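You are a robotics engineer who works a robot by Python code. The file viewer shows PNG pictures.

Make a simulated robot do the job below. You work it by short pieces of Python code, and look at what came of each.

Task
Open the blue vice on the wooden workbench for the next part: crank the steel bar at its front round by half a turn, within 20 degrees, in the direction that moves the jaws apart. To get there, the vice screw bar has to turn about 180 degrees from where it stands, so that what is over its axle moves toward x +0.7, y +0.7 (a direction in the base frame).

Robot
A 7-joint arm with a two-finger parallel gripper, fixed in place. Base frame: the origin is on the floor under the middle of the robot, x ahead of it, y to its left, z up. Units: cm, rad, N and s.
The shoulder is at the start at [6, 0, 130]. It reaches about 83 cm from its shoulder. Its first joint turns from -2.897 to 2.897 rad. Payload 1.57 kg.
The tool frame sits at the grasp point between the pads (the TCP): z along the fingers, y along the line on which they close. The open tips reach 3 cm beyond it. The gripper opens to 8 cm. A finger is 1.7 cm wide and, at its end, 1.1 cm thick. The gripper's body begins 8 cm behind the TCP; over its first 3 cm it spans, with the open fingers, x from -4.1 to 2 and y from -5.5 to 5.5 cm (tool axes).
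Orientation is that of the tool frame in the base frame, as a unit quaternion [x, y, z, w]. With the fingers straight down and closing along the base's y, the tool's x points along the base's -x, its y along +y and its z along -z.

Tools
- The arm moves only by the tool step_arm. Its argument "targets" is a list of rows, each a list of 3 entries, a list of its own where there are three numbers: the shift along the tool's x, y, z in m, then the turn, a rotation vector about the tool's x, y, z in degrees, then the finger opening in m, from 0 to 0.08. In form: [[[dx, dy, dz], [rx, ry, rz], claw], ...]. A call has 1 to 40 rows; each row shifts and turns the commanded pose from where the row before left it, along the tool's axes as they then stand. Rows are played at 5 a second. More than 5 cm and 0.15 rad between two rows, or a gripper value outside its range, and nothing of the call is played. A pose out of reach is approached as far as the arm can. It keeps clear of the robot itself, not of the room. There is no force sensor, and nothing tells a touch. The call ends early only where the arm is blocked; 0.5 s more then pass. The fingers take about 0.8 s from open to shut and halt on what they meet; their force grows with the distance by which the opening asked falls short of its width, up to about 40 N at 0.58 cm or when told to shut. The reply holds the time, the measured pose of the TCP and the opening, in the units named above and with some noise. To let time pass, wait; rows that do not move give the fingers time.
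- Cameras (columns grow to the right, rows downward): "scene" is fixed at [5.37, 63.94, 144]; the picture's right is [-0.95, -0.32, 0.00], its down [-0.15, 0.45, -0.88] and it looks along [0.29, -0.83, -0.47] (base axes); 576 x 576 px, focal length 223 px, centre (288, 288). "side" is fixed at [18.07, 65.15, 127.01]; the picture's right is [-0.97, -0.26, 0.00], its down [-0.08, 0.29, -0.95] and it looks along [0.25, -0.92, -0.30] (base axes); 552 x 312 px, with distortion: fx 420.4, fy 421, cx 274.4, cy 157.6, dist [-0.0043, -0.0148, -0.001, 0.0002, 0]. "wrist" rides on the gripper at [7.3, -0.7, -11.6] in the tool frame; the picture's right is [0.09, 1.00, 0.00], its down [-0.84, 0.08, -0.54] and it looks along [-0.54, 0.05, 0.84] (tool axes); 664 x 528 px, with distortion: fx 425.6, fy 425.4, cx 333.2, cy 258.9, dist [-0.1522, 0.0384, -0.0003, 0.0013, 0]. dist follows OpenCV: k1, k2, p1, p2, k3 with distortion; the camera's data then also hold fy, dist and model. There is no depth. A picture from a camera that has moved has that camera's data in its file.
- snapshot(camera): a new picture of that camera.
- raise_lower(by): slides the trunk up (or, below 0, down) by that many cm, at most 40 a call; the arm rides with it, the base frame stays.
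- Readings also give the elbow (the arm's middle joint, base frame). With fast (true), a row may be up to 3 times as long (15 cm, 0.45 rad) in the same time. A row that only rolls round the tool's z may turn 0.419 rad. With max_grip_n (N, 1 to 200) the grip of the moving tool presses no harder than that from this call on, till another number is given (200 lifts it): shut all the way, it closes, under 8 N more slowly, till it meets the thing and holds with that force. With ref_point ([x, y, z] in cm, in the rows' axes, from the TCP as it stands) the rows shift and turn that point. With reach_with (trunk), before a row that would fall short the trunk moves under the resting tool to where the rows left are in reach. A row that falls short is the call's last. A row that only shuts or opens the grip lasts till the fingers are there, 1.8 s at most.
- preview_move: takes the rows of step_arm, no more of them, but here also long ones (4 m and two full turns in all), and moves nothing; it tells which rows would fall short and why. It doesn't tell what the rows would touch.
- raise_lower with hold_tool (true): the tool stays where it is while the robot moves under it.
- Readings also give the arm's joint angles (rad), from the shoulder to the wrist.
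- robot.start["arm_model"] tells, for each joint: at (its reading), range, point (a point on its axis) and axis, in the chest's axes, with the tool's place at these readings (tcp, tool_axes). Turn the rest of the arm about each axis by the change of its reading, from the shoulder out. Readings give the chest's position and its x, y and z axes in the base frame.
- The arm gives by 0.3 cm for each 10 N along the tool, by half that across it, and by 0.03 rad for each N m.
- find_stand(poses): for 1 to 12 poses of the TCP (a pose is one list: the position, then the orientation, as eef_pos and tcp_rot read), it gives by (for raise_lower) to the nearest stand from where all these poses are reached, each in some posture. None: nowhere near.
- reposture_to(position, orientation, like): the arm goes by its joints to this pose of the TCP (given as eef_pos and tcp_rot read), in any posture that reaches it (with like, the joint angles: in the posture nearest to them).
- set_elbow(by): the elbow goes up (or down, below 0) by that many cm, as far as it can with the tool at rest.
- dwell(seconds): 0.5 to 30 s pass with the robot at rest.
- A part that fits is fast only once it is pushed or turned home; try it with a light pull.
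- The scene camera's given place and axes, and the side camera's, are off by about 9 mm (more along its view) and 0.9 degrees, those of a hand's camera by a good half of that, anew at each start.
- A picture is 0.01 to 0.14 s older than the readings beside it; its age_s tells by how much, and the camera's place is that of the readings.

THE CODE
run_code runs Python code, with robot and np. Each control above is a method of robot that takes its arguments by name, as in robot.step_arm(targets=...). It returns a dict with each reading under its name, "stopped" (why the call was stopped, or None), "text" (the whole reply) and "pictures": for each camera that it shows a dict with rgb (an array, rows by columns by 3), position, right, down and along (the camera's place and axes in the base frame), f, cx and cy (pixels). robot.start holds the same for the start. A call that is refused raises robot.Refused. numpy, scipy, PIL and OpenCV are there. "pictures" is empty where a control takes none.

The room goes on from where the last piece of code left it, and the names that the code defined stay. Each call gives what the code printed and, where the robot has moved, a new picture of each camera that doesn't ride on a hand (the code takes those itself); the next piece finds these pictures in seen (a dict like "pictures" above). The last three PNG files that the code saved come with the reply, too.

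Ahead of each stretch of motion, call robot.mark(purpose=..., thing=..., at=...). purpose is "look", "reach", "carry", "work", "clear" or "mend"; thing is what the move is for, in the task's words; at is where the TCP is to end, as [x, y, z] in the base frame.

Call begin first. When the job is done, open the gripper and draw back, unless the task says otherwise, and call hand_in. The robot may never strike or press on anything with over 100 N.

Request:
begin()

```text
The code runs in /workdir/runs/start0.
time: 0.0
eef_pos: [35.93, 4.96, 113.43]
tcp_rot: [0.0, 1.0, 0.001, 0.0]
opening: 7.99
joint angles: [0.979, 1.689, -1.41, 2.262, 1.765, -1.618, 1.299]
elbow: [24.85, -23.04, 134.12]
trunk travel left (down, up): [-67.5, 31.5]
chest position: [0.04, -0.01, 130.08]
chest axes: [[1.0, 0.0, 0.0], [0.0, 1.0, 0.0], [0.0, 0.0, 1.0]]
at 0 s; pictures: scene, side
```

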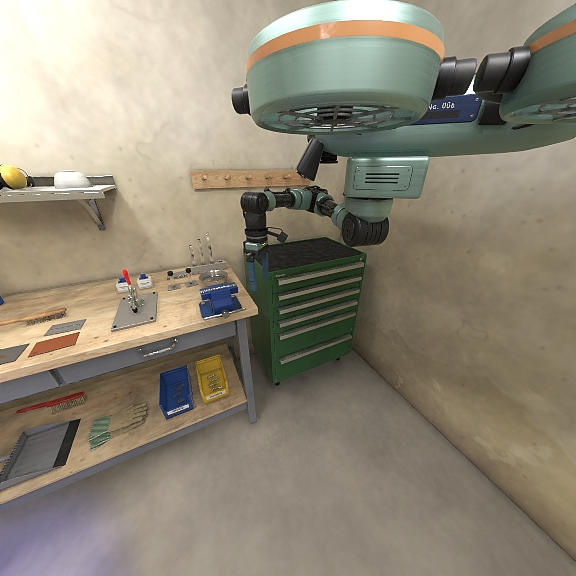

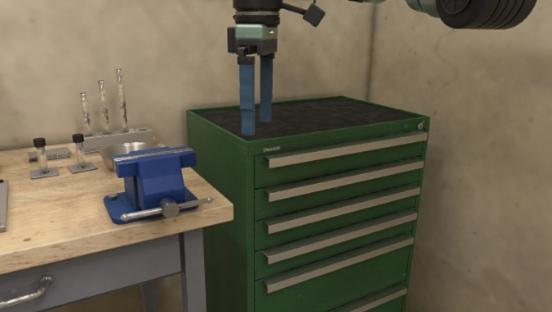

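```python
from PIL import Image
import cv2
s=robot.start
print(s.keys())
for k,v in s.items():
    if k!='pictures': print(k, v)
for c,p in s['pictures'].items():
    print(c,{k:v for k,v in p.items() if k!='rgb'})
def crop(p,box,sc,name):
    im=Image.fromarray(p['rgb']).crop(box)
    im=im.resize((im.width*sc,im.height*sc),Image.BICUBIC); im.save(name)
crop(s['pictures']['side'],(90,130,240,250),7,'a.png')
crop(s['pictures']['scene'],(185,265,265,335),12,'b.png')
w=robot.snapshot(camera='wrist')
print(w.keys()); wp=w['pictures']['wrist']; print({k:v for k,v in wp.items() if k!='rgb'})
Image.fromarray(wp['rgb']).save('c.png')
```

```text
dict_keys(['stopped', 'text', 'time', 'eef_pos', 'tcp_rot', 'opening', 'joint angles', 'elbow', 'trunk travel left (down, up)', 'chest position', 'chest axes', 'pictures', 'arm_model'])
stopped None
text time: 0.0
eef_pos: [35.93, 4.96, 113.43]
tcp_rot: [0.0, 1.0, 0.001, 0.0]
opening: 7.99
joint angles: [0.979, 1.689, -1.41, 2.262, 1.765, -1.618, 1.299]
elbow: [24.85, -23.04, 134.12]
trunk travel left (down, up): [-67.5, 31.5]
chest position: [0.04, -0.01, 130.08]
chest axes: [[1.0, 0.0, 0.0], [0.0, 1.0, 0.0], [0.0, 0.0, 1.0]]
time 0.0
eef_pos [35.93, 4.96, 113.43]
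tcp_rot [0.0, 1.0, 0.001, 0.0]
opening 7.99
joint angles [0.979, 1.689, -1.41, 2.262, 1.765, -1.618, 1.299]
elbow [24.85, -23.04, 134.12]
trunk travel left (down, up) [-67.5, 31.5]
chest position [0.04, -0.01, 130.08]
chest axes [[1.0, 0.0, 0.0], [0.0, 1.0, 0.0], [0.0, 0.0, 1.0]]
arm_model {'at': [0.97913, 1.69018, -1.41005, 2.26212, 1.7647, -1.61722, 1.29783], 'range': [[-2.86234, 2.86234], [-1.15192, 2.16421], [-2.56563, 2.56563], [0.03491, 2.56563], [-2.86234, 2.86234], [-2.00713, 2.00713], [-3.00197, 3.00197]], 'point': [[6.0, 0.0, 9.0], [6.0, 0.0, 0.0], [10.98, -7.42, 1.07], [25.06, -23.01, 4.05], [30.5, -14.61, 5.08], [36.0, 5.01, 6.03], [36.01, 5.01, -0.97]], 'axis': [[0.0, 0.0, -1.0], [-0.83, -0.5577, 0.0], [0.5537, -0.8241, 0.119], [-0.1984, 0.0083, 0.9801], [0.2699, 0.9618, 0.0465], [0.9628, -0.2702, 0.0006], [0.0006, 0.0, -1.0]], 'slides': [False, False, False, False, False, False, False], 'tcp': [36.02, 5.01, -16.47], 'tool_axes': [[-1.0, 0.0006, -0.0006], [0.0006, 1.0, 0.0], [0.0006, 0.0, -1.0]]}
scene {'position': array([  5.37,  63.94, 144.  ]), 'right': array([-0.9459, -0.3244,  0.    ]), 'down': array([-0.1533,  0.4471, -0.8812]), 'along': array([ 0.2859, -0.8336, -0.4727]), 'f': 222.8, 'cx': 288.0, 'cy': 288.0, 'age_s': 0.115}
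wrist {'position': array([ 28.81,   4.39, 125.31]), 'right': array([-0.0927,  0.9957, -0.0019]), 'down': array([0.8369, 0.0789, 0.5416]), 'along': array([ 0.5395,  0.0487, -0.8406]), 'f': 425.6, 'cx': 333.2, 'cy': 258.9, 'fy': 425.4, 'dist': array([-0.1522,  0.0384, -0.0003,  0.0013,  0.    ]), 'model': 'radial', 'age_s': 0.091}
side {'position': array([ 18.07,  65.15, 127.01]), 'right': array([-0.9663, -0.2575,  0.    ]), 'down': array([-0.0782,  0.2935, -0.9528]), 'along': array([ 0.2454, -0.9206, -0.3037]), 'f': 420.4, 'cx': 274.4, 'cy': 157.6, 'fy': 421.0, 'dist': array([-0.0043, -0.0148, -0.001 ,  0.0002,  0.    ]), 'model': 'radial', 'age_s': 0.09}
dict_keys(['stopped', 'text', 'taken', 'pictures'])
{'position': array([ 28.81,   4.39, 125.31]), 'right': array([-0.0927,  0.9957, -0.0019]), 'down': array([0.8369, 0.0789, 0.5416]), 'along': array([ 0.5395,  0.0487, -0.8406]), 'f': 425.6, 'cx': 333.2, 'cy': 258.9, 'fy': 425.4, 'dist': array([-0.1522,  0.0384, -0.0003,  0.0013,  0.    ]), 'model': 'radial', 'age_s': 0.091}
at 0 s; pictures: a.png, b.png, c.png
```

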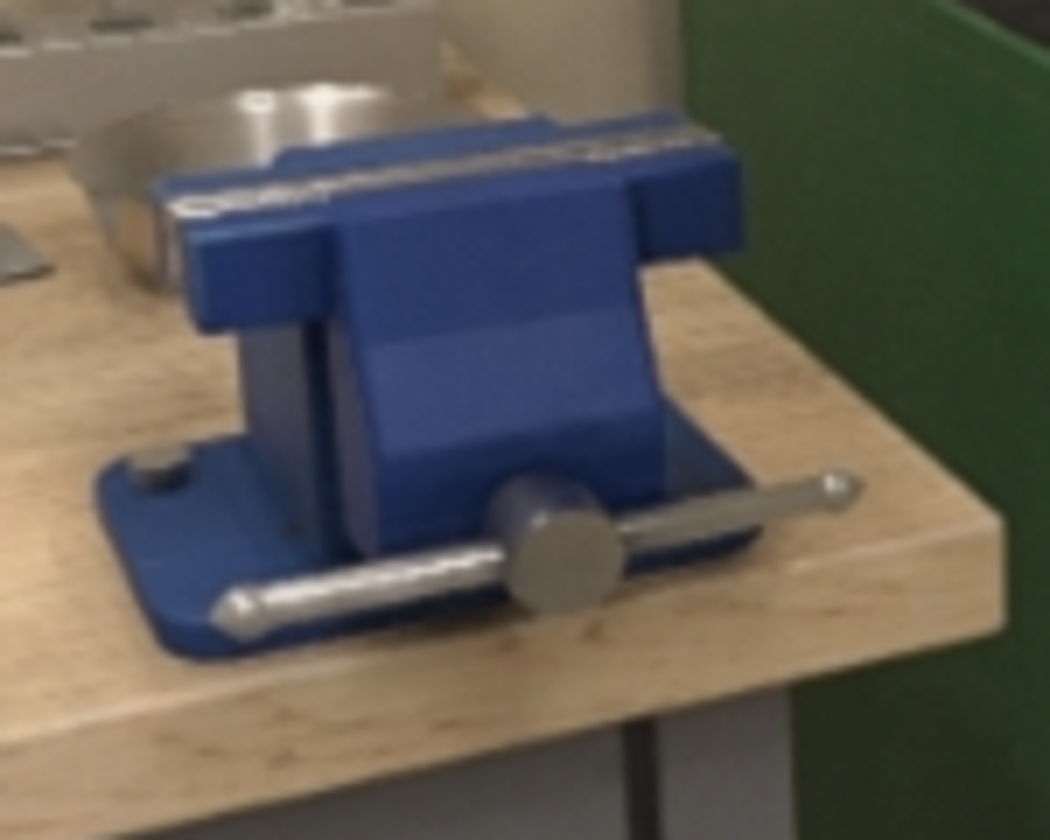

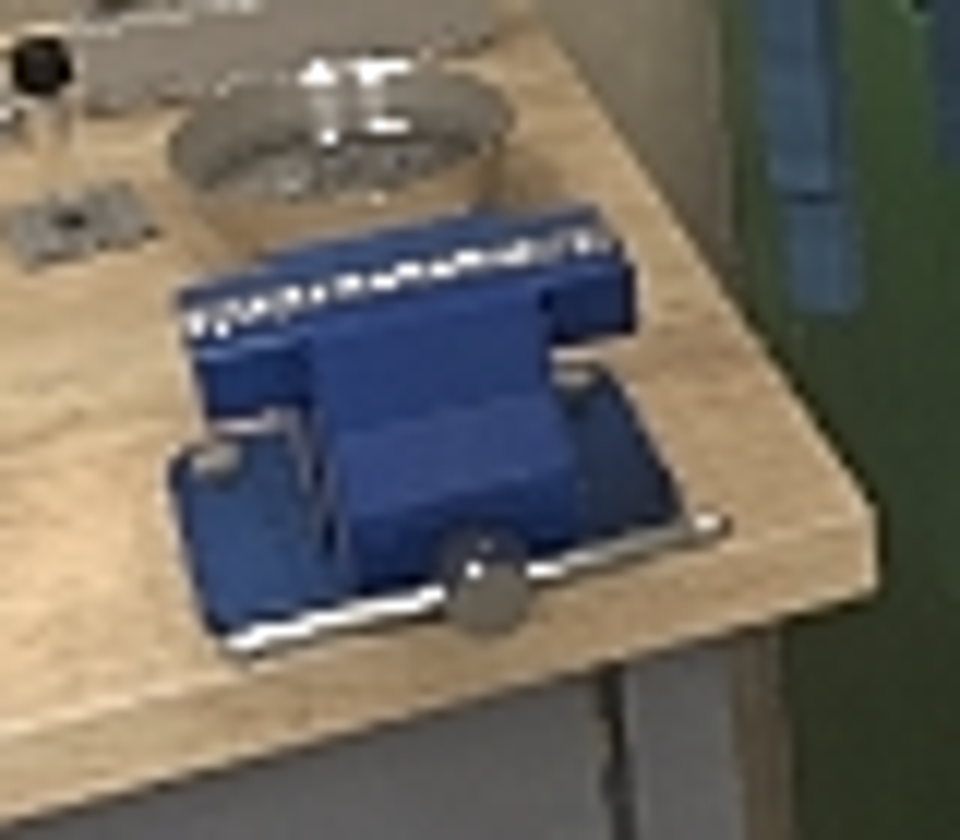

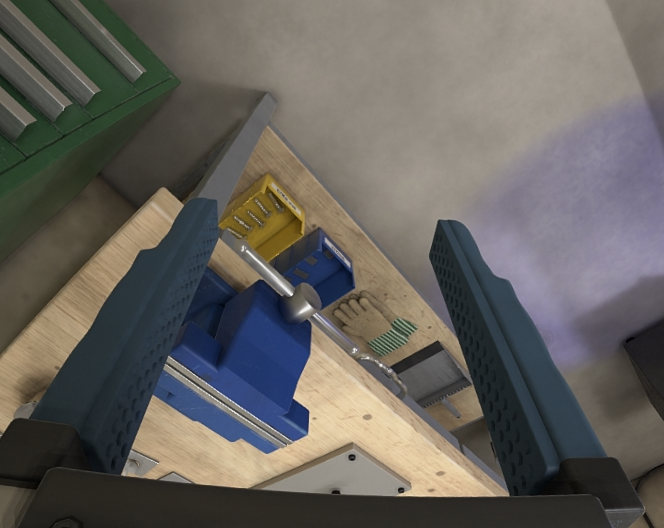

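```python
P0={'scene':s['pictures']['scene'],'side':s['pictures']['side'],'wrist':wp}
crop(wp,(150,210,400,470),4,'a.png')
def ray(p,u,v):
    K=np.array([[p['f'],0,p['cx']],[0,p.get('fy',p['f']),p['cy']],[0,0,1]])
    d=np.array(p.get('dist',np.zeros(5)),float)
    x,y=cv2.undistortPointsIter(np.array([[[u,v]]],float),K,d,None,None,(3,100,1e-9))[0,0]
    r=p['right']*x+p['down']*y+p['along']
    return np.array(p['position'],float),r/np.linalg.norm(r)
def proj(p,X):
    X=np.atleast_2d(X)-p['position']
    c=np.stack([X@p['right'],X@p['down'],X@p['along']],1)
    K=np.array([[p['f'],0,p['cx']],[0,p.get('fy',p['f']),p['cy']],[0,0,1]])
    d=np.array(p.get('dist',np.zeros(5)),float)
    return cv2.projectPoints(c,np.zeros(3),np.zeros(3),K,d)[0][:,0]
def tri(obs):
    A=np.zeros((3,3));b=np.zeros(3)
    rs=[ray(*o) for o in obs]
    for o,r in rs:
        M=np.eye(3)-np.outer(r,r);A+=M;b+=M@o
    X=np.linalg.solve(A,b)
    return X,[round(float(np.linalg.norm(np.cross(X-o,r))),2) for o,r in rs]
```

```text
at 0 s; pictures: a.png
```

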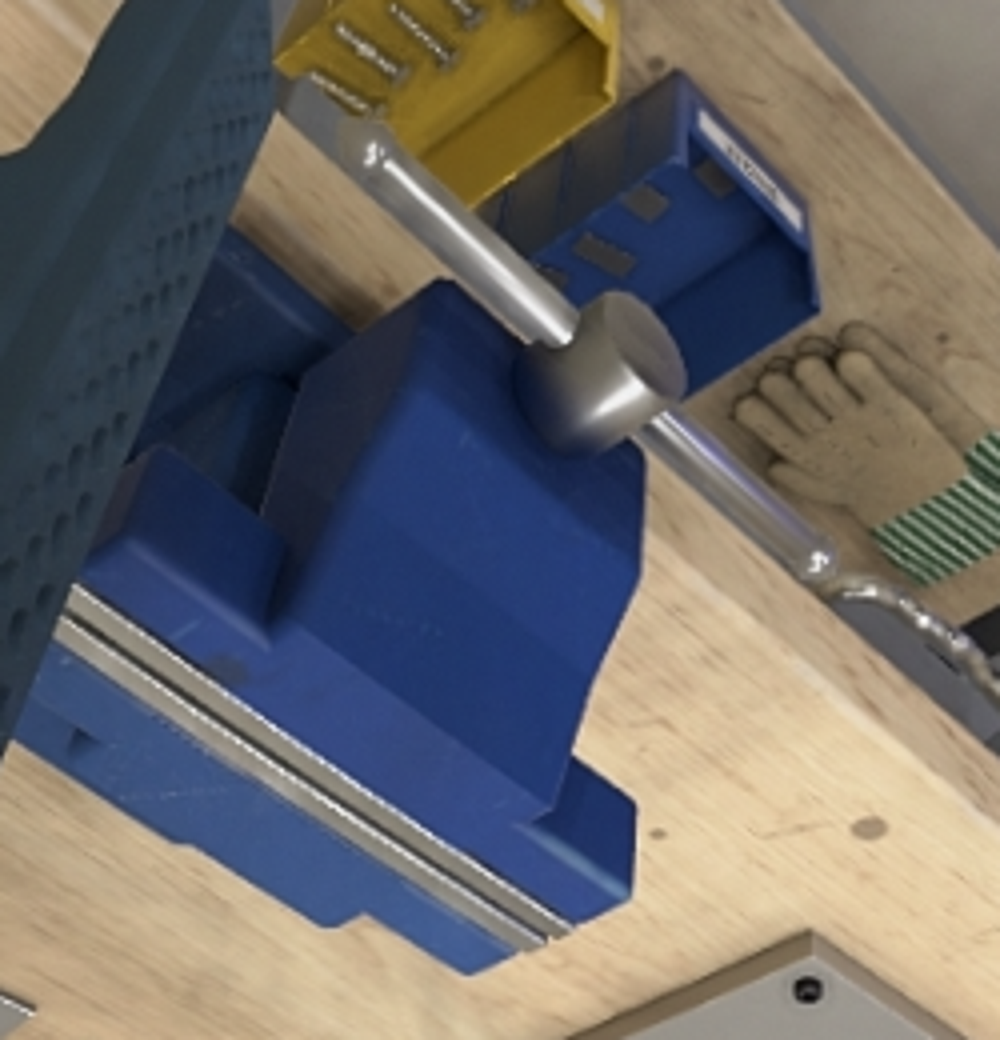

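```python
def W(x,y): return (P0['wrist'],150+(x+.5)/4-.5,210+(y+.5)/4-.5)
def S(x,y): return (P0['side'],90+(x+.5)/7-.5,130+(y+.5)/7-.5)
def C(x,y): return (P0['scene'],185+(x+.5)/12-.5,265+(y+.5)/12-.5)
pts={'A':[W(368,148),S(838,490),C(708,523)],
'B':[W(817,560),S(242,612),C(238,645)],
'face':[W(648,350),S(570,562),C(487,592)],
'jawB':[W(570,930),S(185,218),C(190,338)],
'jawA':[W(75,585),S(722,140),C(615,245)],
'corner':[(P0['wrist'],163,187),S(1003,515),C(875,508)]}
R={}
for k,o in pts.items():
    R[k]=tri(o); print(k,R[k],tri(o[:2]))
print(R['B'][0]-R['A'][0],np.linalg.norm(R['B'][0]-R['A'][0]),(R['B'][0]+R['A'][0])/2)
print(R['jawB'][0]-R['jawA'][0])
```

```text
A (array([47.60391731, -1.52336659, 95.11731336]), [0.1, 1.04, 1.11]) (array([47.94077477, -1.470243  , 95.60373939]), [0.47, 0.47])
B (array([58.40513559,  9.23966955, 95.10832505]), [0.18, 1.15, 1.29]) (array([58.91817423,  9.20954843, 95.51620441]), [0.51, 0.51])
face (array([52.18895501,  4.64072378, 95.27640764]), [0.11, 1.0, 1.09]) (array([52.58982633,  4.64878369, 95.64752559]), [0.45, 0.45])
jawB (array([ 62.56623392,   4.01201033, 102.96361824]), [0.36, 1.23, 1.51]) (array([ 63.26127953,   3.85114868, 103.42638619]), [0.47, 0.47])
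jawA (array([ 52.53546908,  -5.67058861, 103.12199383]), [0.31, 1.05, 1.31]) (array([ 52.9621169 ,  -5.7883196 , 103.62137891]), [0.4, 0.4])
corner (array([45.29289542, -9.22591656, 91.25877555]), [0.69, 1.57, 0.91]) (array([45.53452091, -9.05336279, 91.75487613]), [1.12, 1.12])
[ 1.08012183e+01  1.07630361e+01 -8.98830907e-03] 15.248257082461127 [53.00452645  3.85815148 95.1128192 ]
[10.03076484  9.68259894 -0.15837559]
at 0 s; pictures: none, as the robot has not moved
```

```python
from scipy.spatial.transform import Rotation as Rot, Slerp
t=np.array([1,1,0])/2**.5; n=np.array([-1,1,0])/2**.5; up=np.array([0,0,1.])
H=(R['A'][0]+R['B'][0])/2
def loc(X): return np.round([(X-H)@t,(X-H)@n,(X-H)@up],2)
for k,o in {'ftB':[W(640,580),S(378,455),C(350,520)],'ftA':[W(415,385),S(665,405),C(572,470)],'fbB':[W(645,455),S(378,555),C(360,590)],'fbA':[W(445,280),S(668,495)],
 'kB':[W(595,690),S(360,352),C(335,435)],'tB':[W(552,810),S(338,222),C(312,340)]}.items():
    X,e=tri(o); print(k,loc(X),e)
for k in R: print(k,loc(R[k][0]))

def pose(H,t,n,phi,r,back):
    rad=-t*np.cos(phi)+up*np.sin(phi)
    z=-n; x=rad; y=np.cross(z,x)
    return H+r*rad+back*n, Rot.from_matrix(np.stack([x,y,z],1))
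def rows_from(p,Q,poses):
    rows=[]
    for p2,Q2,g in poses:
        rows.append([list(map(float,Q.inv().apply(p2-p)/100)),list(map(float,(Q.inv()*Q2).as_rotvec(degrees=True))),float(g)])
        p,Q=p2,Q2
    return rows
p0=np.array(s['eef_pos']);Q0=Rot.from_quat(s['tcp_rot'])
pp,Qp=pose(H,t,n,0,5.8,9)
print(pp,Qp.as_quat(),np.degrees((Q0.inv()*Qp).magnitude()))
sl=Slerp([0,1],Rot.concatenate([Q0,Qp]))
path=[(p0+(pp-p0)*u,sl(u),0.04) for u in np.linspace(0,1,15)[1:]]
path+=[(*pose(H,t,n,0,5.8,1),0.04)]
path+=[(*pose(H,t,n,ph,5.8,1),0.0) for ph in np.radians(np.arange(10,181,10))]
path+=[(*pose(H,t,n,np.pi,5.8,10),0.04)]
r=robot.preview_move(targets=rows_from(p0,Q0,path)); print(r['text'])
```

```text
ftB [ 3.57 -2.06  2.42] [0.22, 1.26, 1.43]
ftA [-3.71 -1.95  2.37] [0.22, 1.16, 1.35]
fbB [ 3.5  -2.   -0.59] [0.63, 1.7, 1.09]
fbA [-3.51 -1.75  0.33] [0.87, 0.87]
kB [ 3.52 -3.2   4.93] [0.32, 1.16, 1.44]
tB [ 3.51 -4.1   7.97] [0.17, 1.28, 1.37]
A [-7.62  0.01  0.  ]
B [ 7.62 -0.01 -0.  ]
face [-0.02  1.13  0.16]
jawB [ 6.87 -6.65  7.85]
jawA [-7.07 -6.41  8.01]
corner [-14.7   -3.8   -3.85]
[42.53934609  6.12089318 95.1128192 ] [-0.27059805  0.65328148 -0.65328148  0.27059805] 98.51994674022227
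would fall short: row 13, 14, 15, 16, 17, 18, 19, 20, 21, 22, 23, 24 (row 13: joint 3, 6 at its end (1 is at the shoulder); short by 0.9 cm and 0.087 rad; another posture of the arm reaches the last pose; with reach_with the robot looks for a place from which the rows are in reach)
at 0 s; pictures: scene, side
```

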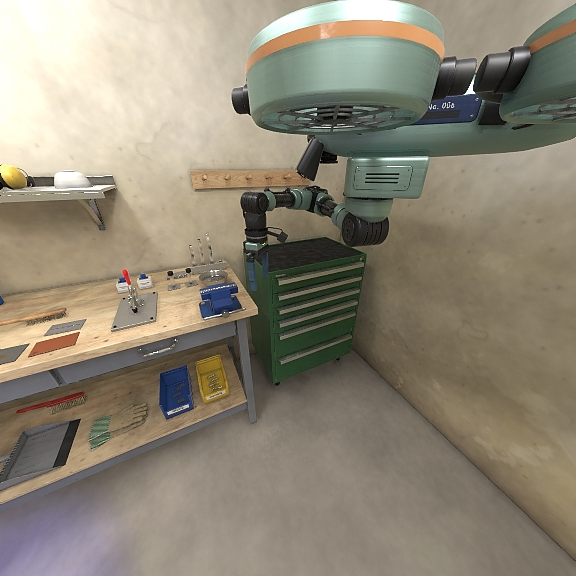

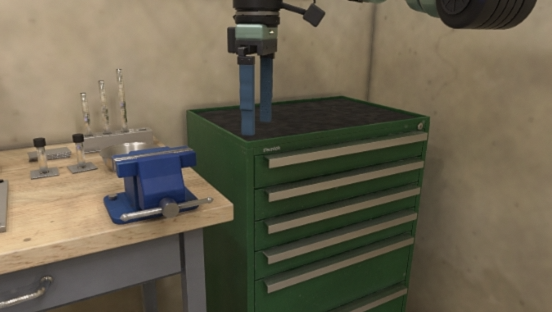

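```python
am=s['arm_model']
q_at=np.array(am['at']);rng=np.array(am['range']);PT=np.array(am['point']);AX=np.array(am['axis']);AX/=np.linalg.norm(AX,axis=1)[:,None]
TA=Rot.from_matrix(np.array(am['tool_axes']).T)
def fk(q,chest=np.array([0,0,130.]),full=False):
    Rm=np.eye(3);T=np.zeros(3);pts=[];axs=[]
    for i in range(7):
        pts.append(Rm@PT[i]+T+chest);axs.append(Rm@AX[i])
        Ri=Rot.from_rotvec(AX[i]*(q[i]-q_at[i])).as_matrix()
        T=T+Rm@(PT[i]-Ri@PT[i]);Rm=Rm@Ri
    p=Rm@np.array(am['tcp'])+T+chest;Q=Rot.from_matrix(Rm)*TA
    return (p,Q,np.array(pts),np.array(axs)) if full else (p,Q)
def ik(p,Q,q,chest=np.array([0,0,130.]),it=100):
    q=q.copy()
    for _ in range(it):
        pc,Qc,pts,axs=fk(q,chest,True)
        e=np.r_[(p-pc)/30,(Q*Qc.inv()).as_rotvec()]
        if np.linalg.norm(e)<1e-4: return q,True
        J=np.r_[np.cross(axs,pc-pts).T/30,axs.T]
        dq=J.T@np.linalg.solve(J@J.T+1e-4*np.eye(6),e)
        dq*=min(1,.3/np.abs(dq).max())
        q=np.clip(q+dq,rng[:,0],rng[:,1])
    return q,False
print(fk(np.zeros(7),full=True)[2:], fk(np.zeros(7))[0])
rs=np.random.default_rng(0)
q0=np.array(s['joint angles'])
res=[]
for k in range(250):
    q,ok=ik(pp,Qp,rs.uniform(rng[:,0],rng[:,1]))
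    if not ok: continue
    qs=[q];good=True
    for p,Q in [pose(H,t,n,0,5.8,1)]+[pose(H,t,n,ph,5.8,1) for ph in np.radians(np.arange(20,181,20))]+[pose(H,t,n,np.pi,5.8,10)]:
        q2,ok=ik(p,Q,qs[-1],it=40)
        if not ok: good=False;break
        qs.append(q2)
    qs=np.array(qs)
    m=np.minimum(qs-rng[:,0],rng[:,1]-qs).min()
    res.append((np.abs(q-q0).sum(),good,m,q,qs[-1],fk(q,full=True)[2][3]))
res.sort(key=lambda x:x[0])
for x in res[:45]: print(round(x[0],2),x[1],round(x[2],2),np.round(x[3],2),np.round(x[4],2),np.round(x[5]))
```

```text
(array([[ 6.00000000e+00,  0.00000000e+00,  1.39000000e+02],
       [ 6.00000000e+00,  0.00000000e+00,  1.30000000e+02],
       [ 5.99807245e+00, -4.73410898e-03,  1.20999907e+02],
       [ 9.02761879e+00, -4.55659029e-03,  9.99999844e+01],
       [ 6.00281492e+00, -5.29839212e-03,  9.04049304e+01],
       [ 6.00504429e+00, -1.82012020e-03,  7.00064775e+01],
       [ 6.00735279e+00, -7.89183409e-03,  6.30064733e+01]]), array([[ 0.00000000e+00,  0.00000000e+00, -1.00000000e+00],
       [-3.03005058e-05, -1.00000000e+00,  0.00000000e+00],
       [-9.41471186e-05, -2.95698859e-05, -9.99999995e-01],
       [-2.17791952e-05, -9.99999996e-01,  9.17846443e-05],
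       [ 3.53181938e-05, -1.01214966e-04, -9.99999994e-01],
       [-2.77552690e-06, -9.99999996e-01,  9.19551444e-05],
       [ 1.05906528e-04, -6.96353553e-05, -9.99999992e-01]])) [ 6.00969434e+00 -8.97073940e-03  4.75064703e+01]
6.72 False 0.01 [ 1.45 -1.14 -0.78  1.6   2.86 -0.81  1.06] [ 1.64 -1.11 -0.87  1.64  2.69 -0.64  0.81] [  5.  26. 115.]
6.73 False 0.0 [ 1.44 -1.14 -0.78  1.6   2.86 -0.81  1.06] [ 1.64 -1.11 -0.87  1.64  2.69 -0.64  0.8 ] [  5.  26. 115.]
6.73 False 0.0 [ 1.44 -1.14 -0.78  1.6   2.86 -0.81  1.06] [ 1.64 -1.11 -0.87  1.64  2.69 -0.64  0.8 ] [  5.  26. 115.]
6.73 False 0.0 [ 1.44 -1.14 -0.78  1.6   2.86 -0.81  1.06] [ 1.64 -1.11 -0.87  1.64  2.69 -0.64  0.8 ] [  5.  26. 115.]
7.2 False 0.0 [ 0.75  0.4  -1.99  1.6  -1.14 -2.01  0.15] [ 0.63  0.7  -1.88  1.65 -0.85 -2.01 -0.9 ] [ 16.  -5. 102.]
7.23 False 0.01 [ 0.81  0.35 -2.    1.6  -1.2  -1.96  0.12] [ 0.54  0.7  -1.79  1.6  -0.83 -2.   -1.27] [ 14.  -5. 101.]
7.26 False 0.09 [ 0.95  0.26 -2.04  1.6  -1.31 -1.86  0.09] [ 0.09  0.76 -1.6   1.06 -0.6  -1.89 -2.74] [ 12.  -4. 101.]
8.0 True 0.11 [ 1.34  0.14 -2.28  1.6  -1.45 -1.72  0.06] [ 1.63 -0.53 -1.95  1.09 -2.15 -1.29 -2.9 ] [  9.  -2. 100.]
8.06 True 0.1 [ 1.38  0.14 -2.31  1.6  -1.46 -1.72  0.06] [ 1.64 -0.52 -1.98  1.09 -2.12 -1.31 -2.9 ] [  9.  -2. 100.]
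8.17 True 0.09 [ 1.43  0.13 -2.35  1.6  -1.47 -1.7   0.06] [ 1.66 -0.5  -2.04  1.09 -2.07 -1.33 -2.92] [  8.  -1. 100.]
8.25 True 0.08 [ 1.47  0.13 -2.39  1.6  -1.48 -1.7   0.06] [ 1.68 -0.48 -2.09  1.09 -2.04 -1.34 -2.93] [  8.  -1. 100.]
8.42 True 0.06 [ 0.55 -0.26 -1.1   1.6  -1.82 -1.35  0.09] [-0.15  0.54 -1.21  1.09 -0.96 -1.95 -2.88] [  2.   6. 101.]
8.62 True 0.06 [ 0.21 -0.15 -0.9   1.6  -1.7  -1.47  0.07] [-0.26  0.45 -0.94  1.09 -1.15 -1.85 -2.94] [  4.   3. 100.]
8.63 True 0.01 [ 1.67  0.11 -2.55  1.6  -1.51 -1.67  0.06] [ 1.79 -0.42 -2.31  1.09 -1.91 -1.41 -2.96] [  8.  -1. 100.]
8.67 True 0.0 [ 1.68  0.11 -2.57  1.6  -1.51 -1.67  0.06] [ 1.8  -0.41 -2.33  1.09 -1.9  -1.42 -2.96] [  8.  -1. 100.]
8.67 True 0.0 [ 1.68  0.11 -2.57  1.6  -1.51 -1.67  0.06] [ 1.8  -0.41 -2.33  1.09 -1.9  -1.42 -2.96] [  8.  -1. 100.]
8.79 True 0.0 [-1.46  1.32  2.57  1.6   2.37 -0.96  1.38] [-1.21  1.31  2.57  1.09  2.29 -1.23 -2.05] [ 11.  28. 120.]
8.79 True 0.0 [-1.46  1.32  2.57  1.6   2.37 -0.96  1.38] [-1.21  1.31  2.57  1.09  2.29 -1.23 -2.05] [ 11.  28. 120.]
8.79 True 0.0 [-1.46  1.32  2.57  1.6   2.37 -0.96  1.38] [-1.21  1.31  2.57  1.09  2.29 -1.23 -2.05] [ 11.  28. 120.]
8.79 True 0.0 [-1.46  1.32  2.57  1.6   2.37 -0.96  1.38] [-1.21  1.31  2.57  1.09  2.29 -1.23 -2.05] [ 11.  28. 120.]
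8.79 True 0.0 [-1.46  1.32  2.57  1.6   2.37 -0.96  1.38] [-1.21  1.31  2.57  1.09  2.29 -1.23 -2.05] [ 11.  28. 120.]
8.79 True 0.0 [-1.46  1.32  2.57  1.6   2.37 -0.96  1.38] [-1.21  1.31  2.57  1.09  2.29 -1.23 -2.05] [ 11.  28. 120.]
8.79 True 0.0 [-1.46  1.32  2.57  1.6   2.37 -0.96  1.38] [-1.21  1.31  2.57  1.09  2.29 -1.23 -2.05] [ 11.  28. 120.]
8.86 True 0.0 [ 0.91 -0.56 -1.12  1.6  -2.2  -1.05  0.24] [ 1.59 -0.87 -1.34  1.09 -2.83 -1.09 -2.61] [ -1.  13. 104.]
8.94 True 0.04 [-0.03 -0.12 -0.7   1.6  -1.65 -1.52  0.06] [-0.36  0.4  -0.73  1.09 -1.27 -1.79 -2.96] [  5.   2. 100.]
8.98 True 0.04 [-0.06 -0.12 -0.68  1.6  -1.65 -1.52  0.06] [-0.38  0.39 -0.7   1.09 -1.28 -1.78 -2.97] [  5.   2. 100.]
9.15 True 0.0 [-1.57  1.24  2.47  1.6   2.58 -0.88  1.25] [-1.21  1.31  2.57  1.09  2.29 -1.23 -2.05] [  8.  28. 118.]
9.37 True 0.02 [-0.31 -0.1  -0.46  1.6  -1.61 -1.56  0.06] [-0.53  0.36 -0.46  1.09 -1.39 -1.72 -2.98] [  5.   1. 100.]
9.55 True 0.0 [-1.65  1.18  2.4   1.6   2.75 -0.83  1.13] [-1.21  1.31  2.57  1.09  2.29 -1.23 -2.05] [  6.  27. 116.]
9.81 True 0.0 [-1.7   1.14  2.36  1.6   2.86 -0.81  1.06] [-1.21  1.31  2.57  1.09  2.29 -1.23 -2.05] [  5.  26. 115.]
9.81 True 0.0 [-1.7   1.14  2.36  1.6   2.86 -0.81  1.06] [-1.21  1.31  2.57  1.09  2.29 -1.23 -2.05] [  5.  26. 115.]
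9.81 True 0.0 [-1.7   1.14  2.36  1.6   2.86 -0.81  1.06] [-1.21  1.31  2.57  1.09  2.29 -1.23 -2.05] [  5.  26. 115.]
9.81 True 0.0 [-1.7   1.14  2.36  1.6   2.86 -0.81  1.06] [-1.21  1.31  2.57  1.09  2.29 -1.23 -2.05] [  5.  26. 115.]
9.81 True 0.0 [-1.7   1.14  2.36  1.6   2.86 -0.81  1.06] [-1.21  1.31  2.57  1.09  2.29 -1.23 -2.05] [  5.  26. 115.]
9.81 True 0.0 [-1.7   1.14  2.36  1.6   2.86 -0.81  1.06] [-1.21  1.31  2.57  1.09  2.29 -1.23 -2.05] [  5.  26. 115.]
9.81 True 0.0 [-1.7   1.14  2.36  1.6   2.86 -0.81  1.06] [-1.21  1.31  2.57  1.09  2.29 -1.23 -2.05] [  5.  26. 115.]
9.81 True 0.0 [-1.7   1.14  2.36  1.6   2.86 -0.81  1.06] [-1.21  1.31  2.57  1.09  2.29 -1.23 -2.05] [  5.  26. 115.]
9.81 True 0.0 [-1.7   1.14  2.36  1.6   2.86 -0.81  1.06] [-1.21  1.31  2.57  1.09  2.29 -1.23 -2.05] [  5.  26. 115.]
9.81 True 0.0 [-1.7   1.14  2.36  1.6   2.86 -0.81  1.06] [-1.21  1.31  2.57  1.09  2.29 -1.23 -2.05] [  5.  26. 115.]
9.81 True 0.0 [-1.7   1.14  2.36  1.6   2.86 -0.81  1.06] [-1.21  1.31  2.57  1.09  2.29 -1.23 -2.05] [  5.  26. 115.]
9.81 True 0.0 [-1.7   1.14  2.36  1.6   2.86 -0.81  1.06] [-1.21  1.31  2.57  1.09  2.29 -1.23 -2.05] [  5.  26. 115.]
9.95 True 0.0 [ 1.2  -0.89 -0.97  1.6  -2.8  -0.82  0.61] [ 1.59 -0.87 -1.34  1.09 -2.83 -1.09 -2.61] [  0.  22. 110.]
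10.05 True 0.0 [ 1.22 -0.92 -0.95  1.6  -2.86 -0.81  0.66] [ 1.59 -0.87 -1.34  1.09 -2.83 -1.09 -2.61] [  1.  22. 110.]
10.05 True 0.0 [ 1.22 -0.92 -0.95  1.6  -2.86 -0.81  0.66] [ 1.59 -0.87 -1.34  1.09 -2.83 -1.09 -2.61] [  1.  22. 110.]
10.05 True 0.0 [ 1.22 -0.92 -0.95  1.6  -2.86 -0.81  0.66] [ 1.59 -0.87 -1.34  1.09 -2.83 -1.09 -2.61] [  1.  22. 110.]
at 0 s; pictures: none, as the robot has not moved
```

```python
for k,o in {'cabFL':[(P0['side'],252,143),(P0['scene'],268,272),(P0['wrist'],179,83)],'cabFR':[(P0['side'],430,117),(P0['scene'],366,253)],'cabBL':[(P0['side'],187,111),(P0['scene'],243,247)]}.items():
    X,e=tri(o); print(k,np.round(X,1),loc(X),e)
def family(p,Q,q,chest,steps=60,d=0.06):
    out=[q]
    for sg in (1,-1):
        qq=q.copy();prev=None
        for i in range(steps):
            pc,Qc,pts,axs=fk(qq,chest,True)
            J=np.r_[np.cross(axs,pc-pts).T/30,axs.T]
            N=np.linalg.svd(J)[2][-1]
            if prev is None: N=N*sg*np.sign(N[0])
            elif N@prev<0: N=-N
            prev=N
            q2=qq+d*N
            if (q2<rng[:,0]).any() or (q2>rng[:,1]).any(): break
            qq,ok=ik(p,Q,q2,chest)
            if not ok: break
            out=out+[qq] if sg==1 else [qq]+out
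    return out
for dz in (0,-10):
  chest=np.array([0,0,130.+dz])
  qs,ok=ik(pp,Qp,np.array([0.55,-0.26,-1.1,1.6,-1.82,-1.35,0.09]),chest)
  for sd in (qs,ik(pp,Qp,np.array([0.91,-0.56,-1.12,1.6,-2.2,-1.05,0.24]),chest)[0],ik(pp,Qp,np.array([-0.5,0.2,0.2,1.6,-1.5,-1.7,0.06]),chest)[0]):
    fam=family(pp,Qp,sd,chest)
    print('dz',dz,len(fam))
    for q in fam[::8]:
        qs=[q];good=True
        for p,Q in [pose(H,t,n,0,5.8,1)]+[pose(H,t,n,ph,5.8,1) for ph in np.radians(np.arange(15,181,15))]+[pose(H,t,n,np.pi,5.8,9)]:
            q2,ok=ik(p,Q,qs[-1],chest,it=40); good&=ok; qs.append(q2)
        qs=np.array(qs); m=np.minimum(qs-rng[:,0],rng[:,1]-qs).min(0)
        tr=np.array([fk(q0+(q-q0)*u,np.array([0,0,130+dz*u]))[0] for u in np.linspace(0,1,21)])
        dl=(pp-p0)/np.linalg.norm(pp-p0)
        dev=np.linalg.norm(np.cross(tr-p0,dl),axis=1).max()
        print(good,np.round(q,2),np.round(qs[-2],2),'m',round(m.min(),2),m.argmin()+1,'el',np.round(fk(q,chest,True)[2][3]),'dev',round(dev,1),'mid',loc(tr[10]))
```

```text
0.87  1.6  -1.69 -1.48  0.06] [-0.08  0.46 -0.9   1.06 -1.2  -1.64 -2.94] m 0.06 7 el [  4.   3. 100.] dev 23.0 mid [ 9.01 -2.55 15.23]
True [ 0.54 -0.25 -1.1   1.6  -1.82 -1.36  0.09] [ 0.04  0.56 -1.21  1.06 -0.99 -1.74 -2.88] m 0.09 6 el [  2.   5. 101.] dev 21.6 mid [ 4.67 -6.56 11.75]
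True [ 0.81 -0.45 -1.14  1.6  -2.06 -1.15  0.17] [ 1.81 -0.74 -1.57  1.06 -2.66 -0.96 -2.68] m 0.2 5 el [ -0.  11. 102.] dev 22.7 mid [  0.75 -10.48  10.39]
True [ 1.   -0.66 -1.08  1.6  -2.36 -0.97  0.32] [ 1.82 -0.83 -1.43  1.06 -2.86 -0.93 -2.59] m 0.0 5 el [ -1.  16. 105.] dev 25.1 mid [ -3.47 -14.17  10.6 ]
True [ 1.15 -0.84 -1.    1.6  -2.68 -0.85  0.54] [ 1.82 -0.83 -1.43  1.06 -2.86 -0.93 -2.59] m 0.0 5 el [ -0.  20. 109.] dev 28.2 mid [ -8.76 -17.39  11.29]
dz 0 95
False [-2.38 -0.39  1.15  1.6  -1.15 -2.    0.14] [-2.86 -0.73  1.56  1.09 -0.66 -1.89 -2.77] m 0.0 1 el [ 15.  -5. 102.] dev 37.8 mid [17.77 37.04 20.3 ]
False [-2.07 -0.21  1.05  1.6  -1.37 -1.81  0.08] [-2.86 -0.72  1.57  1.09 -0.66 -1.89 -2.77] m 0.0 1 el [ 11.  -3. 100.] dev 36.6 mid [20.79 28.01 26.39]
True [-1.71 -0.13  0.79  1.6  -1.47 -1.71  0.06] [-1.23  0.51  1.07  1.06 -2.13 -1.13 -2.89] m 0.08 7 el [  8.  -1. 100.] dev 35.2 mid [21.   21.25 28.56]
True [-1.35 -0.1   0.48  1.6  -1.52 -1.65  0.06] [-1.05  0.41  0.7   1.06 -1.9  -1.24 -2.95] m 0.03 7 el [  7.  -1. 100.] dev 33.4 mid [20.16 16.08 28.11]
True [-1.   -0.09  0.16  1.6  -1.55 -1.62  0.06] [-0.83  0.37  0.32  1.06 -1.73 -1.33 -2.97] m 0.01 7 el [  7.   0. 100.] dev 31.3 mid [18.7  11.44 26.3 ]
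True [-0.64 -0.09 -0.16  1.6  -1.58 -1.59  0.06] [-0.58  0.35 -0.06  1.06 -1.57 -1.42 -2.98] m 0.01 7 el [  6.   1. 100.] dev 28.9 mid [16.6   7.   23.57]
True [-0.29 -0.1  -0.48  1.6  -1.62 -1.55  0.06] [-0.34  0.38 -0.44  1.06 -1.42 -1.51 -2.97] m 0.02 7 el [  5.   1. 100.] dev 26.3 mid [13.78  2.71 20.18]
True [ 0.07 -0.13 -0.79  1.6  -1.67 -1.5   0.06] [-0.13  0.43 -0.8   1.06 -1.25 -1.61 -2.95] m 0.05 7 el [  4.   2. 100.] dev 23.6 mid [10.18 -1.41 16.35]
True [ 0.44 -0.21 -1.05  1.6  -1.77 -1.4   0.08] [ 0.01  0.53 -1.12  1.06 -1.05 -1.71 -2.9 ] m 0.09 7 el [  3.   4. 100.] dev 21.7 mid [ 5.91 -5.42 12.59]
True [ 0.74 -0.39 -1.15  1.6  -1.98 -1.21  0.14] [ 1.83 -0.63 -1.78  1.06 -2.4  -1.03 -2.8 ] m 0.18 7 el [  0.   9. 102.] dev 22.1 mid [ 1.83 -9.38 10.54]
True [ 0.95 -0.6  -1.11  1.6  -2.27 -1.01  0.27] [ 1.82 -0.83 -1.43  1.06 -2.86 -0.93 -2.59] m 0.0 5 el [ -1.  15. 105.] dev 24.4 mid [ -2.17 -13.15  10.46]
True [ 1.11 -0.79 -1.02  1.6  -2.59 -0.87  0.47] [ 1.82 -0.83 -1.43  1.06 -2.86 -0.93 -2.59] m 0.0 5 el [ -1.  19. 108.] dev 27.3 mid [ -7.14 -16.54  11.08]
dz -10 91
False [-2.07 -0.22  1.1   1.93 -1.44 -1.81 -0.26] [-2.86 -0.86  1.53  1.44 -0.65 -2.01 -3.  ] m 0.0 1 el [11. -3. 90.] dev 34.3 mid [18.37 27.06 26.95]
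False [-1.71 -0.13  0.82  1.93 -1.51 -1.7  -0.27] [-1.49  0.85  1.59  1.44 -2.52 -0.8  -3.  ] m 0.0 7 el [ 8. -1. 90.] dev 33.1 mid [18.4  21.97 29.3 ]
False [-1.36 -0.1   0.5   1.93 -1.55 -1.65 -0.28] [-1.49  0.84  1.58  1.44 -2.5  -0.8  -3.  ] m 0.0 7 el [ 7. -1. 90.] dev 31.7 mid [17.87 18.07 28.79]
False [-1.01 -0.09  0.18  1.93 -1.57 -1.62 -0.28] [-1.01  0.35  0.52  1.44 -1.69 -1.28 -3.  ] m 0.0 7 el [ 7.  0. 90.] dev 29.8 mid [16.98 14.43 26.84]
False [-0.66 -0.09 -0.15  1.93 -1.59 -1.59 -0.28] [-0.44  0.33 -0.23  1.44 -1.48 -1.46 -3.  ] m 0.0 7 el [ 6.  1. 90.] dev 27.6 mid [15.62 10.8  23.94]
False [-0.31 -0.1  -0.48  1.93 -1.61 -1.56 -0.27] [ 0.19  0.6  -1.26  1.44 -1.02 -1.83 -3.  ] m 0.0 6 el [ 5.  1. 90.] dev 25.0 mid [13.67  7.17 20.32]
False [ 0.05 -0.12 -0.79  1.93 -1.65 -1.51 -0.27] [ 0.25  0.86 -1.61  1.44 -0.65 -2.01 -3.  ] m 0.0 6 el [ 4.  2. 90.] dev 22.1 mid [11.04  3.6  16.21]
False [ 0.4  -0.2  -1.08  1.93 -1.71 -1.41 -0.26] [ 0.25  0.86 -1.61  1.44 -0.64 -2.01 -3.  ] m 0.0 6 el [ 3.  4. 90.] dev 19.4 mid [ 7.88  0.23 12.03]
False [ 0.7  -0.4  -1.21  1.93 -1.88 -1.2  -0.21] [ 1.65 -0.85 -1.55  1.44 -2.52 -0.8  -3.  ] m 0.0 7 el [-0.  9. 92.] dev 18.5 mid [ 5.24 -2.83  9.52]
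True [ 0.89 -0.65 -1.19  1.93 -2.12 -0.96 -0.09] [ 1.67 -1.01 -1.38  1.44 -2.86 -0.73 -2.79] m 0.0 5 el [-3. 15. 95.] dev 19.5 mid [ 3.   -5.85  9.36]
True [ 1.02 -0.87 -1.13  1.93 -2.41 -0.78  0.11] [ 1.67 -1.01 -1.38  1.44 -2.86 -0.73 -2.79] m 0.0 5 el [ -3.  20. 100.] dev 21.1 mid [-0.2  -9.09  9.98]
True [ 1.13 -1.04 -1.06  1.93 -2.74 -0.67  0.36] [ 1.67 -1.01 -1.38  1.44 -2.86 -0.73 -2.79] m 0.0 5 el [ -2.  24. 104.] dev 23.1 mid [ -4.49 -12.1   10.69]
dz -10 78
False [-1.46 -0.1   0.6   1.93 -1.54 -1.66 -0.28] [-1.49  0.84  1.58  1.44 -2.52 -0.8  -3.  ] m 0.0 7 el [ 8. -1. 90.] dev 32.1 mid [18.06 19.15 29.12]
False [-1.11 -0.09  0.27  1.93 -1.56 -1.63 -0.28] [-1.23  0.43  0.86  1.44 -1.83 -1.17 -3.  ] m 0.0 7 el [ 7. -0. 90.] dev 30.4 mid [17.28 15.48 27.52]
False [-0.76 -0.08 -0.06  1.93 -1.58 -1.6  -0.28] [-0.6   0.32 -0.03  1.44 -1.53 -1.41 -3.  ] m 0.0 7 el [ 6.  0. 90.] dev 28.3 mid [16.07 11.86 24.87]
False [-0.41 -0.09 -0.38  1.93 -1.6  -1.57 -0.28] [ 0.    0.43 -0.87  1.44 -1.26 -1.65 -3.  ] m 0.0 6 el [ 6.  1. 90.] dev 25.8 mid [14.3   8.22 21.44]
False [-0.06 -0.11 -0.7   1.93 -1.63 -1.52 -0.27] [ 0.25  0.86 -1.6   1.44 -0.65 -2.01 -3.  ] m 0.0 6 el [ 5.  2. 90.] dev 22.9 mid [11.87  4.62 17.44]
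False [ 0.3  -0.17 -1.    1.93 -1.69 -1.45 -0.27] [ 0.25  0.86 -1.61  1.44 -0.64 -2.01 -3.  ] m 0.0 6 el [ 3.  3. 90.] dev 20.1 mid [ 8.82  1.18 13.19]
False [ 0.63 -0.33 -1.2   1.93 -1.82 -1.27 -0.23] [ 0.25  0.86 -1.61  1.44 -0.64 -2.01 -3.  ] m 0.0 6 el [ 1.  7. 91.] dev 18.5 mid [ 5.88 -1.98  9.94]
True [ 0.84 -0.58 -1.21  1.93 -2.04 -1.03 -0.13] [ 1.66 -0.95 -1.44  1.44 -2.74 -0.74 -2.87] m 0.12 5 el [-2. 13. 94.] dev 19.1 mid [ 3.71 -4.94  9.27]
True [ 0.99 -0.81 -1.15  1.93 -2.32 -0.82  0.05] [ 1.67 -1.01 -1.38  1.44 -2.86 -0.73 -2.79] m 0.0 5 el [-3. 19. 98.] dev 20.6 mid [ 0.85 -8.15  9.77]
True [ 1.1  -1.   -1.08  1.93 -2.64 -0.69  0.29] [ 1.67 -1.01 -1.38  1.44 -2.86 -0.73 -2.79] m 0.0 5 el [ -3.  23. 102.] dev 22.5 mid [ -3.15 -11.28  10.49]
dz -10 97
False [-2.31 -0.38  1.21  1.93 -1.3  -1.98 -0.22] [-2.86 -0.86  1.53  1.44 -0.65 -2.01 -3.  ] m 0.0 1 el [15. -6. 92.] dev 34.9 mid [16.79 33.01 21.23]
False [-2.   -0.19  1.05  1.93 -1.45 -1.78 -0.27] [-2.86 -0.86  1.53  1.44 -0.65 -2.01 -3.  ] m 0.0 1 el [10. -3. 90.] dev 34.1 mid [18.46 25.99 27.7 ]
False [-1.65 -0.12  0.76  1.93 -1.52 -1.69 -0.27] [-1.49  0.85  1.59  1.44 -2.52 -0.8  -3.  ] m 0.0 7 el [ 8. -1. 90.] dev 32.9 mid [18.34 21.23 29.35]
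False [-1.3  -0.09  0.45  1.93 -1.55 -1.65 -0.28] [-1.49  0.81  1.55  1.44 -2.46 -0.82 -3.  ] m 0.0 7 el [ 7. -0. 90.] dev 31.4 mid [17.74 17.42 28.53]
False [-0.95 -0.08  0.12  1.93 -1.57 -1.61 -0.28] [-0.9   0.34  0.37  1.44 -1.64 -1.32 -3.  ] m 0.0 7 el [ 7.  0. 90.] dev 29.5 mid [16.78 13.79 26.39]
False [-0.6  -0.09 -0.21  1.93 -1.59 -1.58 -0.28] [-0.35  0.34 -0.36  1.44 -1.44 -1.5  -3.  ] m 0.0 7 el [ 6.  1. 90.] dev 27.2 mid [15.32 10.16 23.35]
False [-0.25 -0.1  -0.53  1.93 -1.62 -1.55 -0.27] [ 0.24  0.73 -1.45  1.44 -0.84 -1.93 -3.  ] m 0.0 6 el [ 5.  1. 90.] dev 24.5 mid [13.25  6.53 19.63]
False [ 0.11 -0.13 -0.85  1.93 -1.65 -1.5  -0.27] [ 0.25  0.86 -1.61  1.44 -0.64 -2.01 -3.  ] m 0.0 6 el [ 4.  2. 90.] dev 21.6 mid [10.51  2.99 15.46]
False [ 0.46 -0.23 -1.12  1.93 -1.73 -1.38 -0.26] [ 0.25  0.86 -1.61  1.44 -0.64 -2.01 -3.  ] m 0.0 6 el [ 2.  5. 90.] dev 19.0 mid [ 7.33 -0.34 11.39]
False [ 0.74 -0.45 -1.22  1.93 -1.92 -1.16 -0.2 ] [ 1.65 -0.85 -1.55  1.44 -2.52 -0.8  -3.  ] m 0.0 7 el [-1. 10. 92.] dev 18.6 mid [ 4.87 -3.34  9.37]
True [ 0.91 -0.69 -1.18  1.93 -2.17 -0.92 -0.06] [ 1.67 -1.01 -1.38  1.44 -2.86 -0.73 -2.79] m 0.0 5 el [-3. 16. 96.] dev 19.7 mid [ 2.52 -6.41  9.44]
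True [ 1.04 -0.9  -1.12  1.93 -2.47 -0.75  0.15] [ 1.67 -1.01 -1.38  1.44 -2.86 -0.73 -2.79] m 0.0 5 el [ -3.  21. 100.] dev 21.5 mid [-0.88 -9.65 10.11]
True [ 1.15 -1.07 -1.04  1.93 -2.8  -0.66  0.41] [ 1.67 -1.01 -1.38  1.44 -2.86 -0.73 -2.79] m 0.0 5 el [ -2.  24. 104.] dev 23.5 mid [ -5.35 -12.58  10.8 ]
at 0 s; pictures: none, as the robot has not moved
```

```python
for k,o in {'cabFL':[(P0['side'],252,143),(P0['scene'],268,272),(P0['wrist'],179,83)],'cabFR':[(P0['side'],430,117),(P0['scene'],366,253)],'cabBL':[(P0['side'],187,111),(P0['scene'],243,247)]}.items():
    X,e=tri(o); print(k,np.round(X,1),loc(X),e)
def pose2(H,t,n,phi,r,back,beta,yaw=0,flip=1):
    b=-t*np.cos(phi)+up*np.sin(phi)
    h=-n*np.cos(yaw)+t*np.sin(yaw)
    d=h*np.cos(beta)-up*np.sin(beta)
    y=np.cross(d,b)*flip;y/=np.linalg.norm(y);x=np.cross(y,d)
    return H+r*b-back*d, Rot.from_matrix(np.stack([x,y,d],1))
def fullpath(beta,yaw,flip=1,pre=8):
    a=(np.radians(beta),np.radians(yaw),flip)
    pp,Qp=pose2(H,t,n,0,5.8,pre,*a)
    sl=Slerp([0,1],Rot.concatenate([Q0,Qp]))
    path=[(p0+(pp-p0)*u,sl(u),0.04) for u in np.linspace(0,1,13)[1:]]
    path+=[(*pose2(H,t,n,0,5.8,1,*a),0.04)]
    path+=[(*pose2(H,t,n,ph,5.8,1,*a),0.0) for ph in np.radians(np.arange(10,181,10))]
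    path+=[(*pose2(H,t,n,np.pi,5.8,8,*a),0.04)]
    return path
for beta,yaw in [(10,0),(15,0),(20,0),(25,0),(30,0),(40,0),(10,10),(15,15),(20,10),(0,20)]:
  for flip in (1,-1):
    path=fullpath(beta,yaw,flip)
    try: tx=robot.preview_move(targets=rows_from(p0,Q0,path))['text']
    except robot.Refused as e: tx=str(e)
    q=q0.copy();qs=[];good=True
    for p,Q,g in path:
        q,ok=ik(p,Q,q,it=40);good&=ok;qs.append(q)
    print(beta,yaw,flip,tx[:170]);print('   ',good,np.round(qs[11],2),np.round(qs[-2],2))
```

```text
cabFL [ 35.4  -0.5 109.8] [-15.52   9.36  14.66] [4.27, 2.42, 3.52]
cabFR [  3.  -79.5  97.3] [-94.35 -23.57   2.15] [0.68, 0.68]
cabBL [ 81.1 -61.7  98.6] [-26.45 -66.2    3.46] [1.14, 1.14]
10 0 1 every row is in reach
    False [-0.15  1.5  -2.57  1.79  0.96 -2.01  1.47] [-0.21  1.44 -2.57  1.24  0.86 -1.73 -2.06]
10 0 -1 would fall short: row 4, 5, 6, 7, 8, 9, 10, 11, 12, 13 (row 4: joint 4 at its end (1 is at the shoulder); short by 1.4 cm and 0.192 rad; another posture of the arm reache
    False [ 1.24  0.2  -2.17  1.79 -1.25 -1.75  3.  ] [ 1.85 -0.49 -2.07  1.24 -1.84 -1.09 -0.  ]
15 0 1 every row is in reach
    True [-0.06  1.54 -2.51  1.87  0.92 -2.    1.42] [-0.19  1.5  -2.57  1.31  0.92 -1.67 -2.06]
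15 0 -1 would fall short: row 4, 5, 6, 7, 8, 9, 10, 11 (row 4: joint 4 at its end (1 is at the shoulder); short by 0.8 cm and 0.122 rad; another posture of the arm reaches the la
    False [ 1.11  0.25 -2.05  1.87 -1.12 -1.82  3.  ] [ 0.22  0.72 -1.47  1.31 -0.54 -1.84  0.22]
20 0 1 every row is in reach
    True [ 0.02  1.59 -2.45  1.94  0.9  -1.96  1.37] [-0.17  1.57 -2.57  1.37  0.97 -1.59 -2.06]
20 0 -1 would fall short: row 4, 5, 6, 7, 8, 9 (row 4: joint 4 at its end (1 is at the shoulder); short by 0.3 cm and 0.052 rad; another posture of the arm reaches the last pose;
    False [ 0.97  0.33 -1.93  1.94 -0.96 -1.91  3.  ] [ 0.24  0.95 -1.74  1.37 -0.11 -1.9   0.42]
25 0 1 every row is in reach
    True [ 0.09  1.63 -2.4   2.    0.9  -1.91  1.32] [-0.15  1.62 -2.57  1.42  1.03 -1.51 -2.07]
25 0 -1 would fall short: row 5, 6, 7 (row 5: joint 4 at its end (1 is at the shoulder); short by 1.0 cm and 0.157 rad; another posture of the arm reaches the last pose; with rea
    False [ 0.88  0.41 -1.85  2.   -0.81 -1.98  3.  ] [ 0.26  1.03 -1.77  1.42  0.05 -1.89  0.46]
30 0 1 every row is in reach
    True [ 0.17  1.66 -2.34  2.05  0.9  -1.85  1.26] [-0.12  1.68 -2.57  1.46  1.09 -1.42 -2.09]
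30 0 -1 would fall short: row 10, 11 (row 10: joint 6, 7 at its end (1 is at the shoulder); short by 1.3 cm and 0.227 rad; another posture of the arm reaches the last pose; with 
    False [ 0.86  0.41 -1.77  2.05 -0.71 -2.01  2.96] [ 0.29  1.06 -1.76  1.46  0.15 -1.86  0.45]
40 0 1 every row is in reach
    True [ 0.35  1.71 -2.2   2.12  0.92 -1.74  1.12] [-0.07  1.78 -2.57  1.51  1.2  -1.25 -2.17]
40 0 -1 would fall short: row 10, 11, 12, 13 (row 10: joint 6, 7 at its end (1 is at the shoulder); short by 0.8 cm and 0.157 rad; another posture of the arm reaches the last pos
    False [ 0.78  0.33 -1.5   2.12 -0.61 -2.01  2.79] [ 0.34  1.13 -1.74  1.51  0.35 -1.79  0.44]
10 10 1 would fall short: row 12, 13 (row 12: joint 3, 6 at its end (1 is at the shoulder); short by 1.3 cm and 0.122 rad; another posture of the arm reaches the last pose; with 
    False [-0.08  1.5  -2.57  1.95  0.75 -2.01  1.51] [-0.11  1.47 -2.57  1.43  0.65 -1.73 -2.  ]
10 10 -1 would fall short: row 4, 5, 6, 7, 8, 9, 10, 11, 12, 13 (row 4: joint 4 at its end (1 is at the shoulder); short by 1.4 cm and 0.192 rad; another posture of the arm reache
    False [ 1.65  0.34 -2.57  1.95 -1.22 -1.6   3.  ] [ 1.94 -0.24 -2.38  1.43 -1.52 -1.07 -0.1 ]
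15 15 1 would fall short: row 12 (row 12: joint 3, 6 at its end (1 is at the shoulder); short by 0.7 cm and 0.07 rad; another posture of the arm reaches the last pose; with reach
    False [ 0.06  1.53 -2.57  2.1   0.58 -2.01  1.47] [-0.04  1.54 -2.57  1.56  0.6  -1.65 -1.97]
15 15 -1 would fall short: row 4, 5, 6, 7, 8, 9, 10, 11, 12, 13 (row 4: joint 4 at its end (1 is at the shoulder); short by 0.7 cm and 0.105 rad; another posture of the arm reache
    False [ 1.66  0.44 -2.57  2.1  -1.08 -1.57  3.  ] [ 1.74 -0.21 -2.14  1.56 -1.35 -0.98 -0.25]
20 10 1 every row is in reach
    False [ 0.07  1.6  -2.53  2.1   0.71 -1.97  1.43] [-0.08  1.59 -2.57  1.54  0.77 -1.57 -1.98]
20 10 -1 would fall short: row 4, 5, 6, 7, 8, 9, 10, 11, 12 (row 4: joint 4 at its end (1 is at the shoulder); short by 0.4 cm and 0.07 rad; another posture of the arm reaches the
    False [ 1.42  0.4  -2.35  2.1  -0.96 -1.72  3.  ] [ 0.44  0.79 -1.7   1.54 -0.4  -1.76  0.25]
0 20 1 would fall short: row 10, 11, 12, 13, 14, 15, 16, 17, 18, 19, 20, 21, 22, 23 (row 10: joint 3, 6 at its end (1 is at the shoulder); short by 1.1 cm and 0.105 rad; another
    False [-0.13  1.38 -2.57  1.92  0.57 -2.01  1.55] [ 0.04  1.31 -2.51  1.43  0.18 -1.87 -2.13]
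0 20 -1 would fall short: row 4, 5, 6, 7, 8, 9, 10, 11, 12, 13, 14, 15, 16 (row 4: joint 4 at its end (1 is at the shoulder); short by 1.8 cm and 0.227 rad; another posture of th
    False [ 1.59  0.53 -2.57  1.9  -1.32 -1.53  3.  ] [ 1.82 -0.1  -2.28  1.43 -1.7  -0.91  0.09]
at 0 s; pictures: scene, side
```

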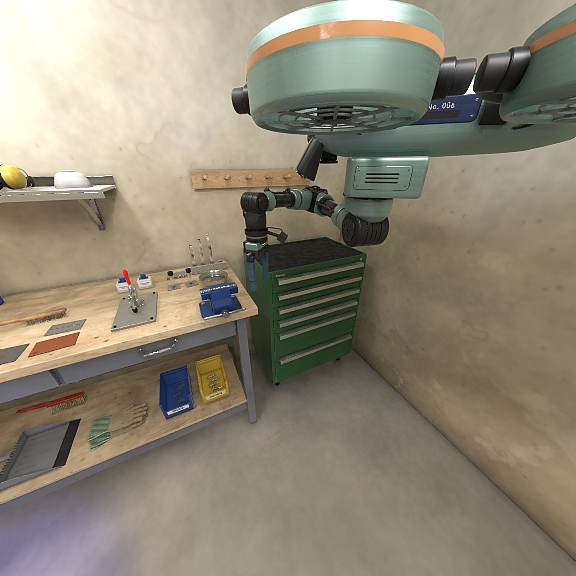

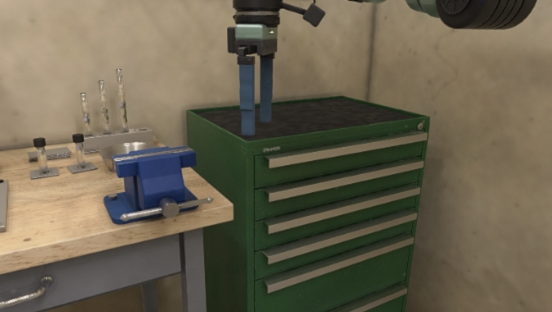

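```python
BETA=np.radians(20)
def ease(N,a=0.25):
    u=(np.arange(N)+.5)/N; v=np.minimum(1,np.minimum(u,1-u)/a); return np.cumsum(v)/v.sum()
pp,Qp=pose2(H,t,n,0,5.8,7,BETA)
sl=Slerp([0,1],Rot.concatenate([Q0,Qp]))
path=[(p0+(pp-p0)*u,sl(min(u,1)),0.08-0.045*min(1,u*1.2)) for u in ease(14)]
rows=rows_from(p0,Q0,path)
print(max(np.radians(np.linalg.norm(r[1])) for r in rows))
print(robot.preview_move(targets=rows)['text'])
robot.mark(purpose='reach',thing='steel bar of the vice',at=[float(v) for v in pose2(H,t,n,0,5.8,1,BETA)[0]])
r1=robot.step_arm(targets=rows); print(r1['text']); print(pp,Qp.as_quat())
cmd=(pp,Qp)
w1=robot.snapshot(camera='wrist')['pictures']['wrist']
Image.fromarray(w1['rgb']).resize((1328,1056),Image.BICUBIC).save('c.png')
print(proj(w1,[R['A'][0],R['B'][0],R['face'][0]]))
```

```text
0.13493106411260986
every row is in reach
time: 3.3
eef_pos: [44.31, 4.37, 97.66]
tcp_rot: [-0.314, 0.756, -0.531, 0.218]
opening: 3.52
joint angles: [0.009, 1.592, -2.489, 1.915, 0.906, -1.913, 1.374]
elbow: [36.18, 1.57, 128.89]
joints allow a turn about the tool's z of: [1.571, -4.363]
trunk travel left (down, up): [-67.5, 31.5]
chest position: [0.06, -0.08, 130.55]
chest axes: [[1.0, 0.0, 0.0], [0.0, 1.0, 0.0001], [0.0, -0.0001, 1.0]]
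[44.25206595  4.40817332 97.50696021] [-0.31347592  0.75679781 -0.52991553  0.2194982 ]
[[340.59407843 134.33599042]
 [315.90095084 372.49595715]
 [330.15142333 287.42185314]]
at 3 s; pictures: scene, side, c.png
```

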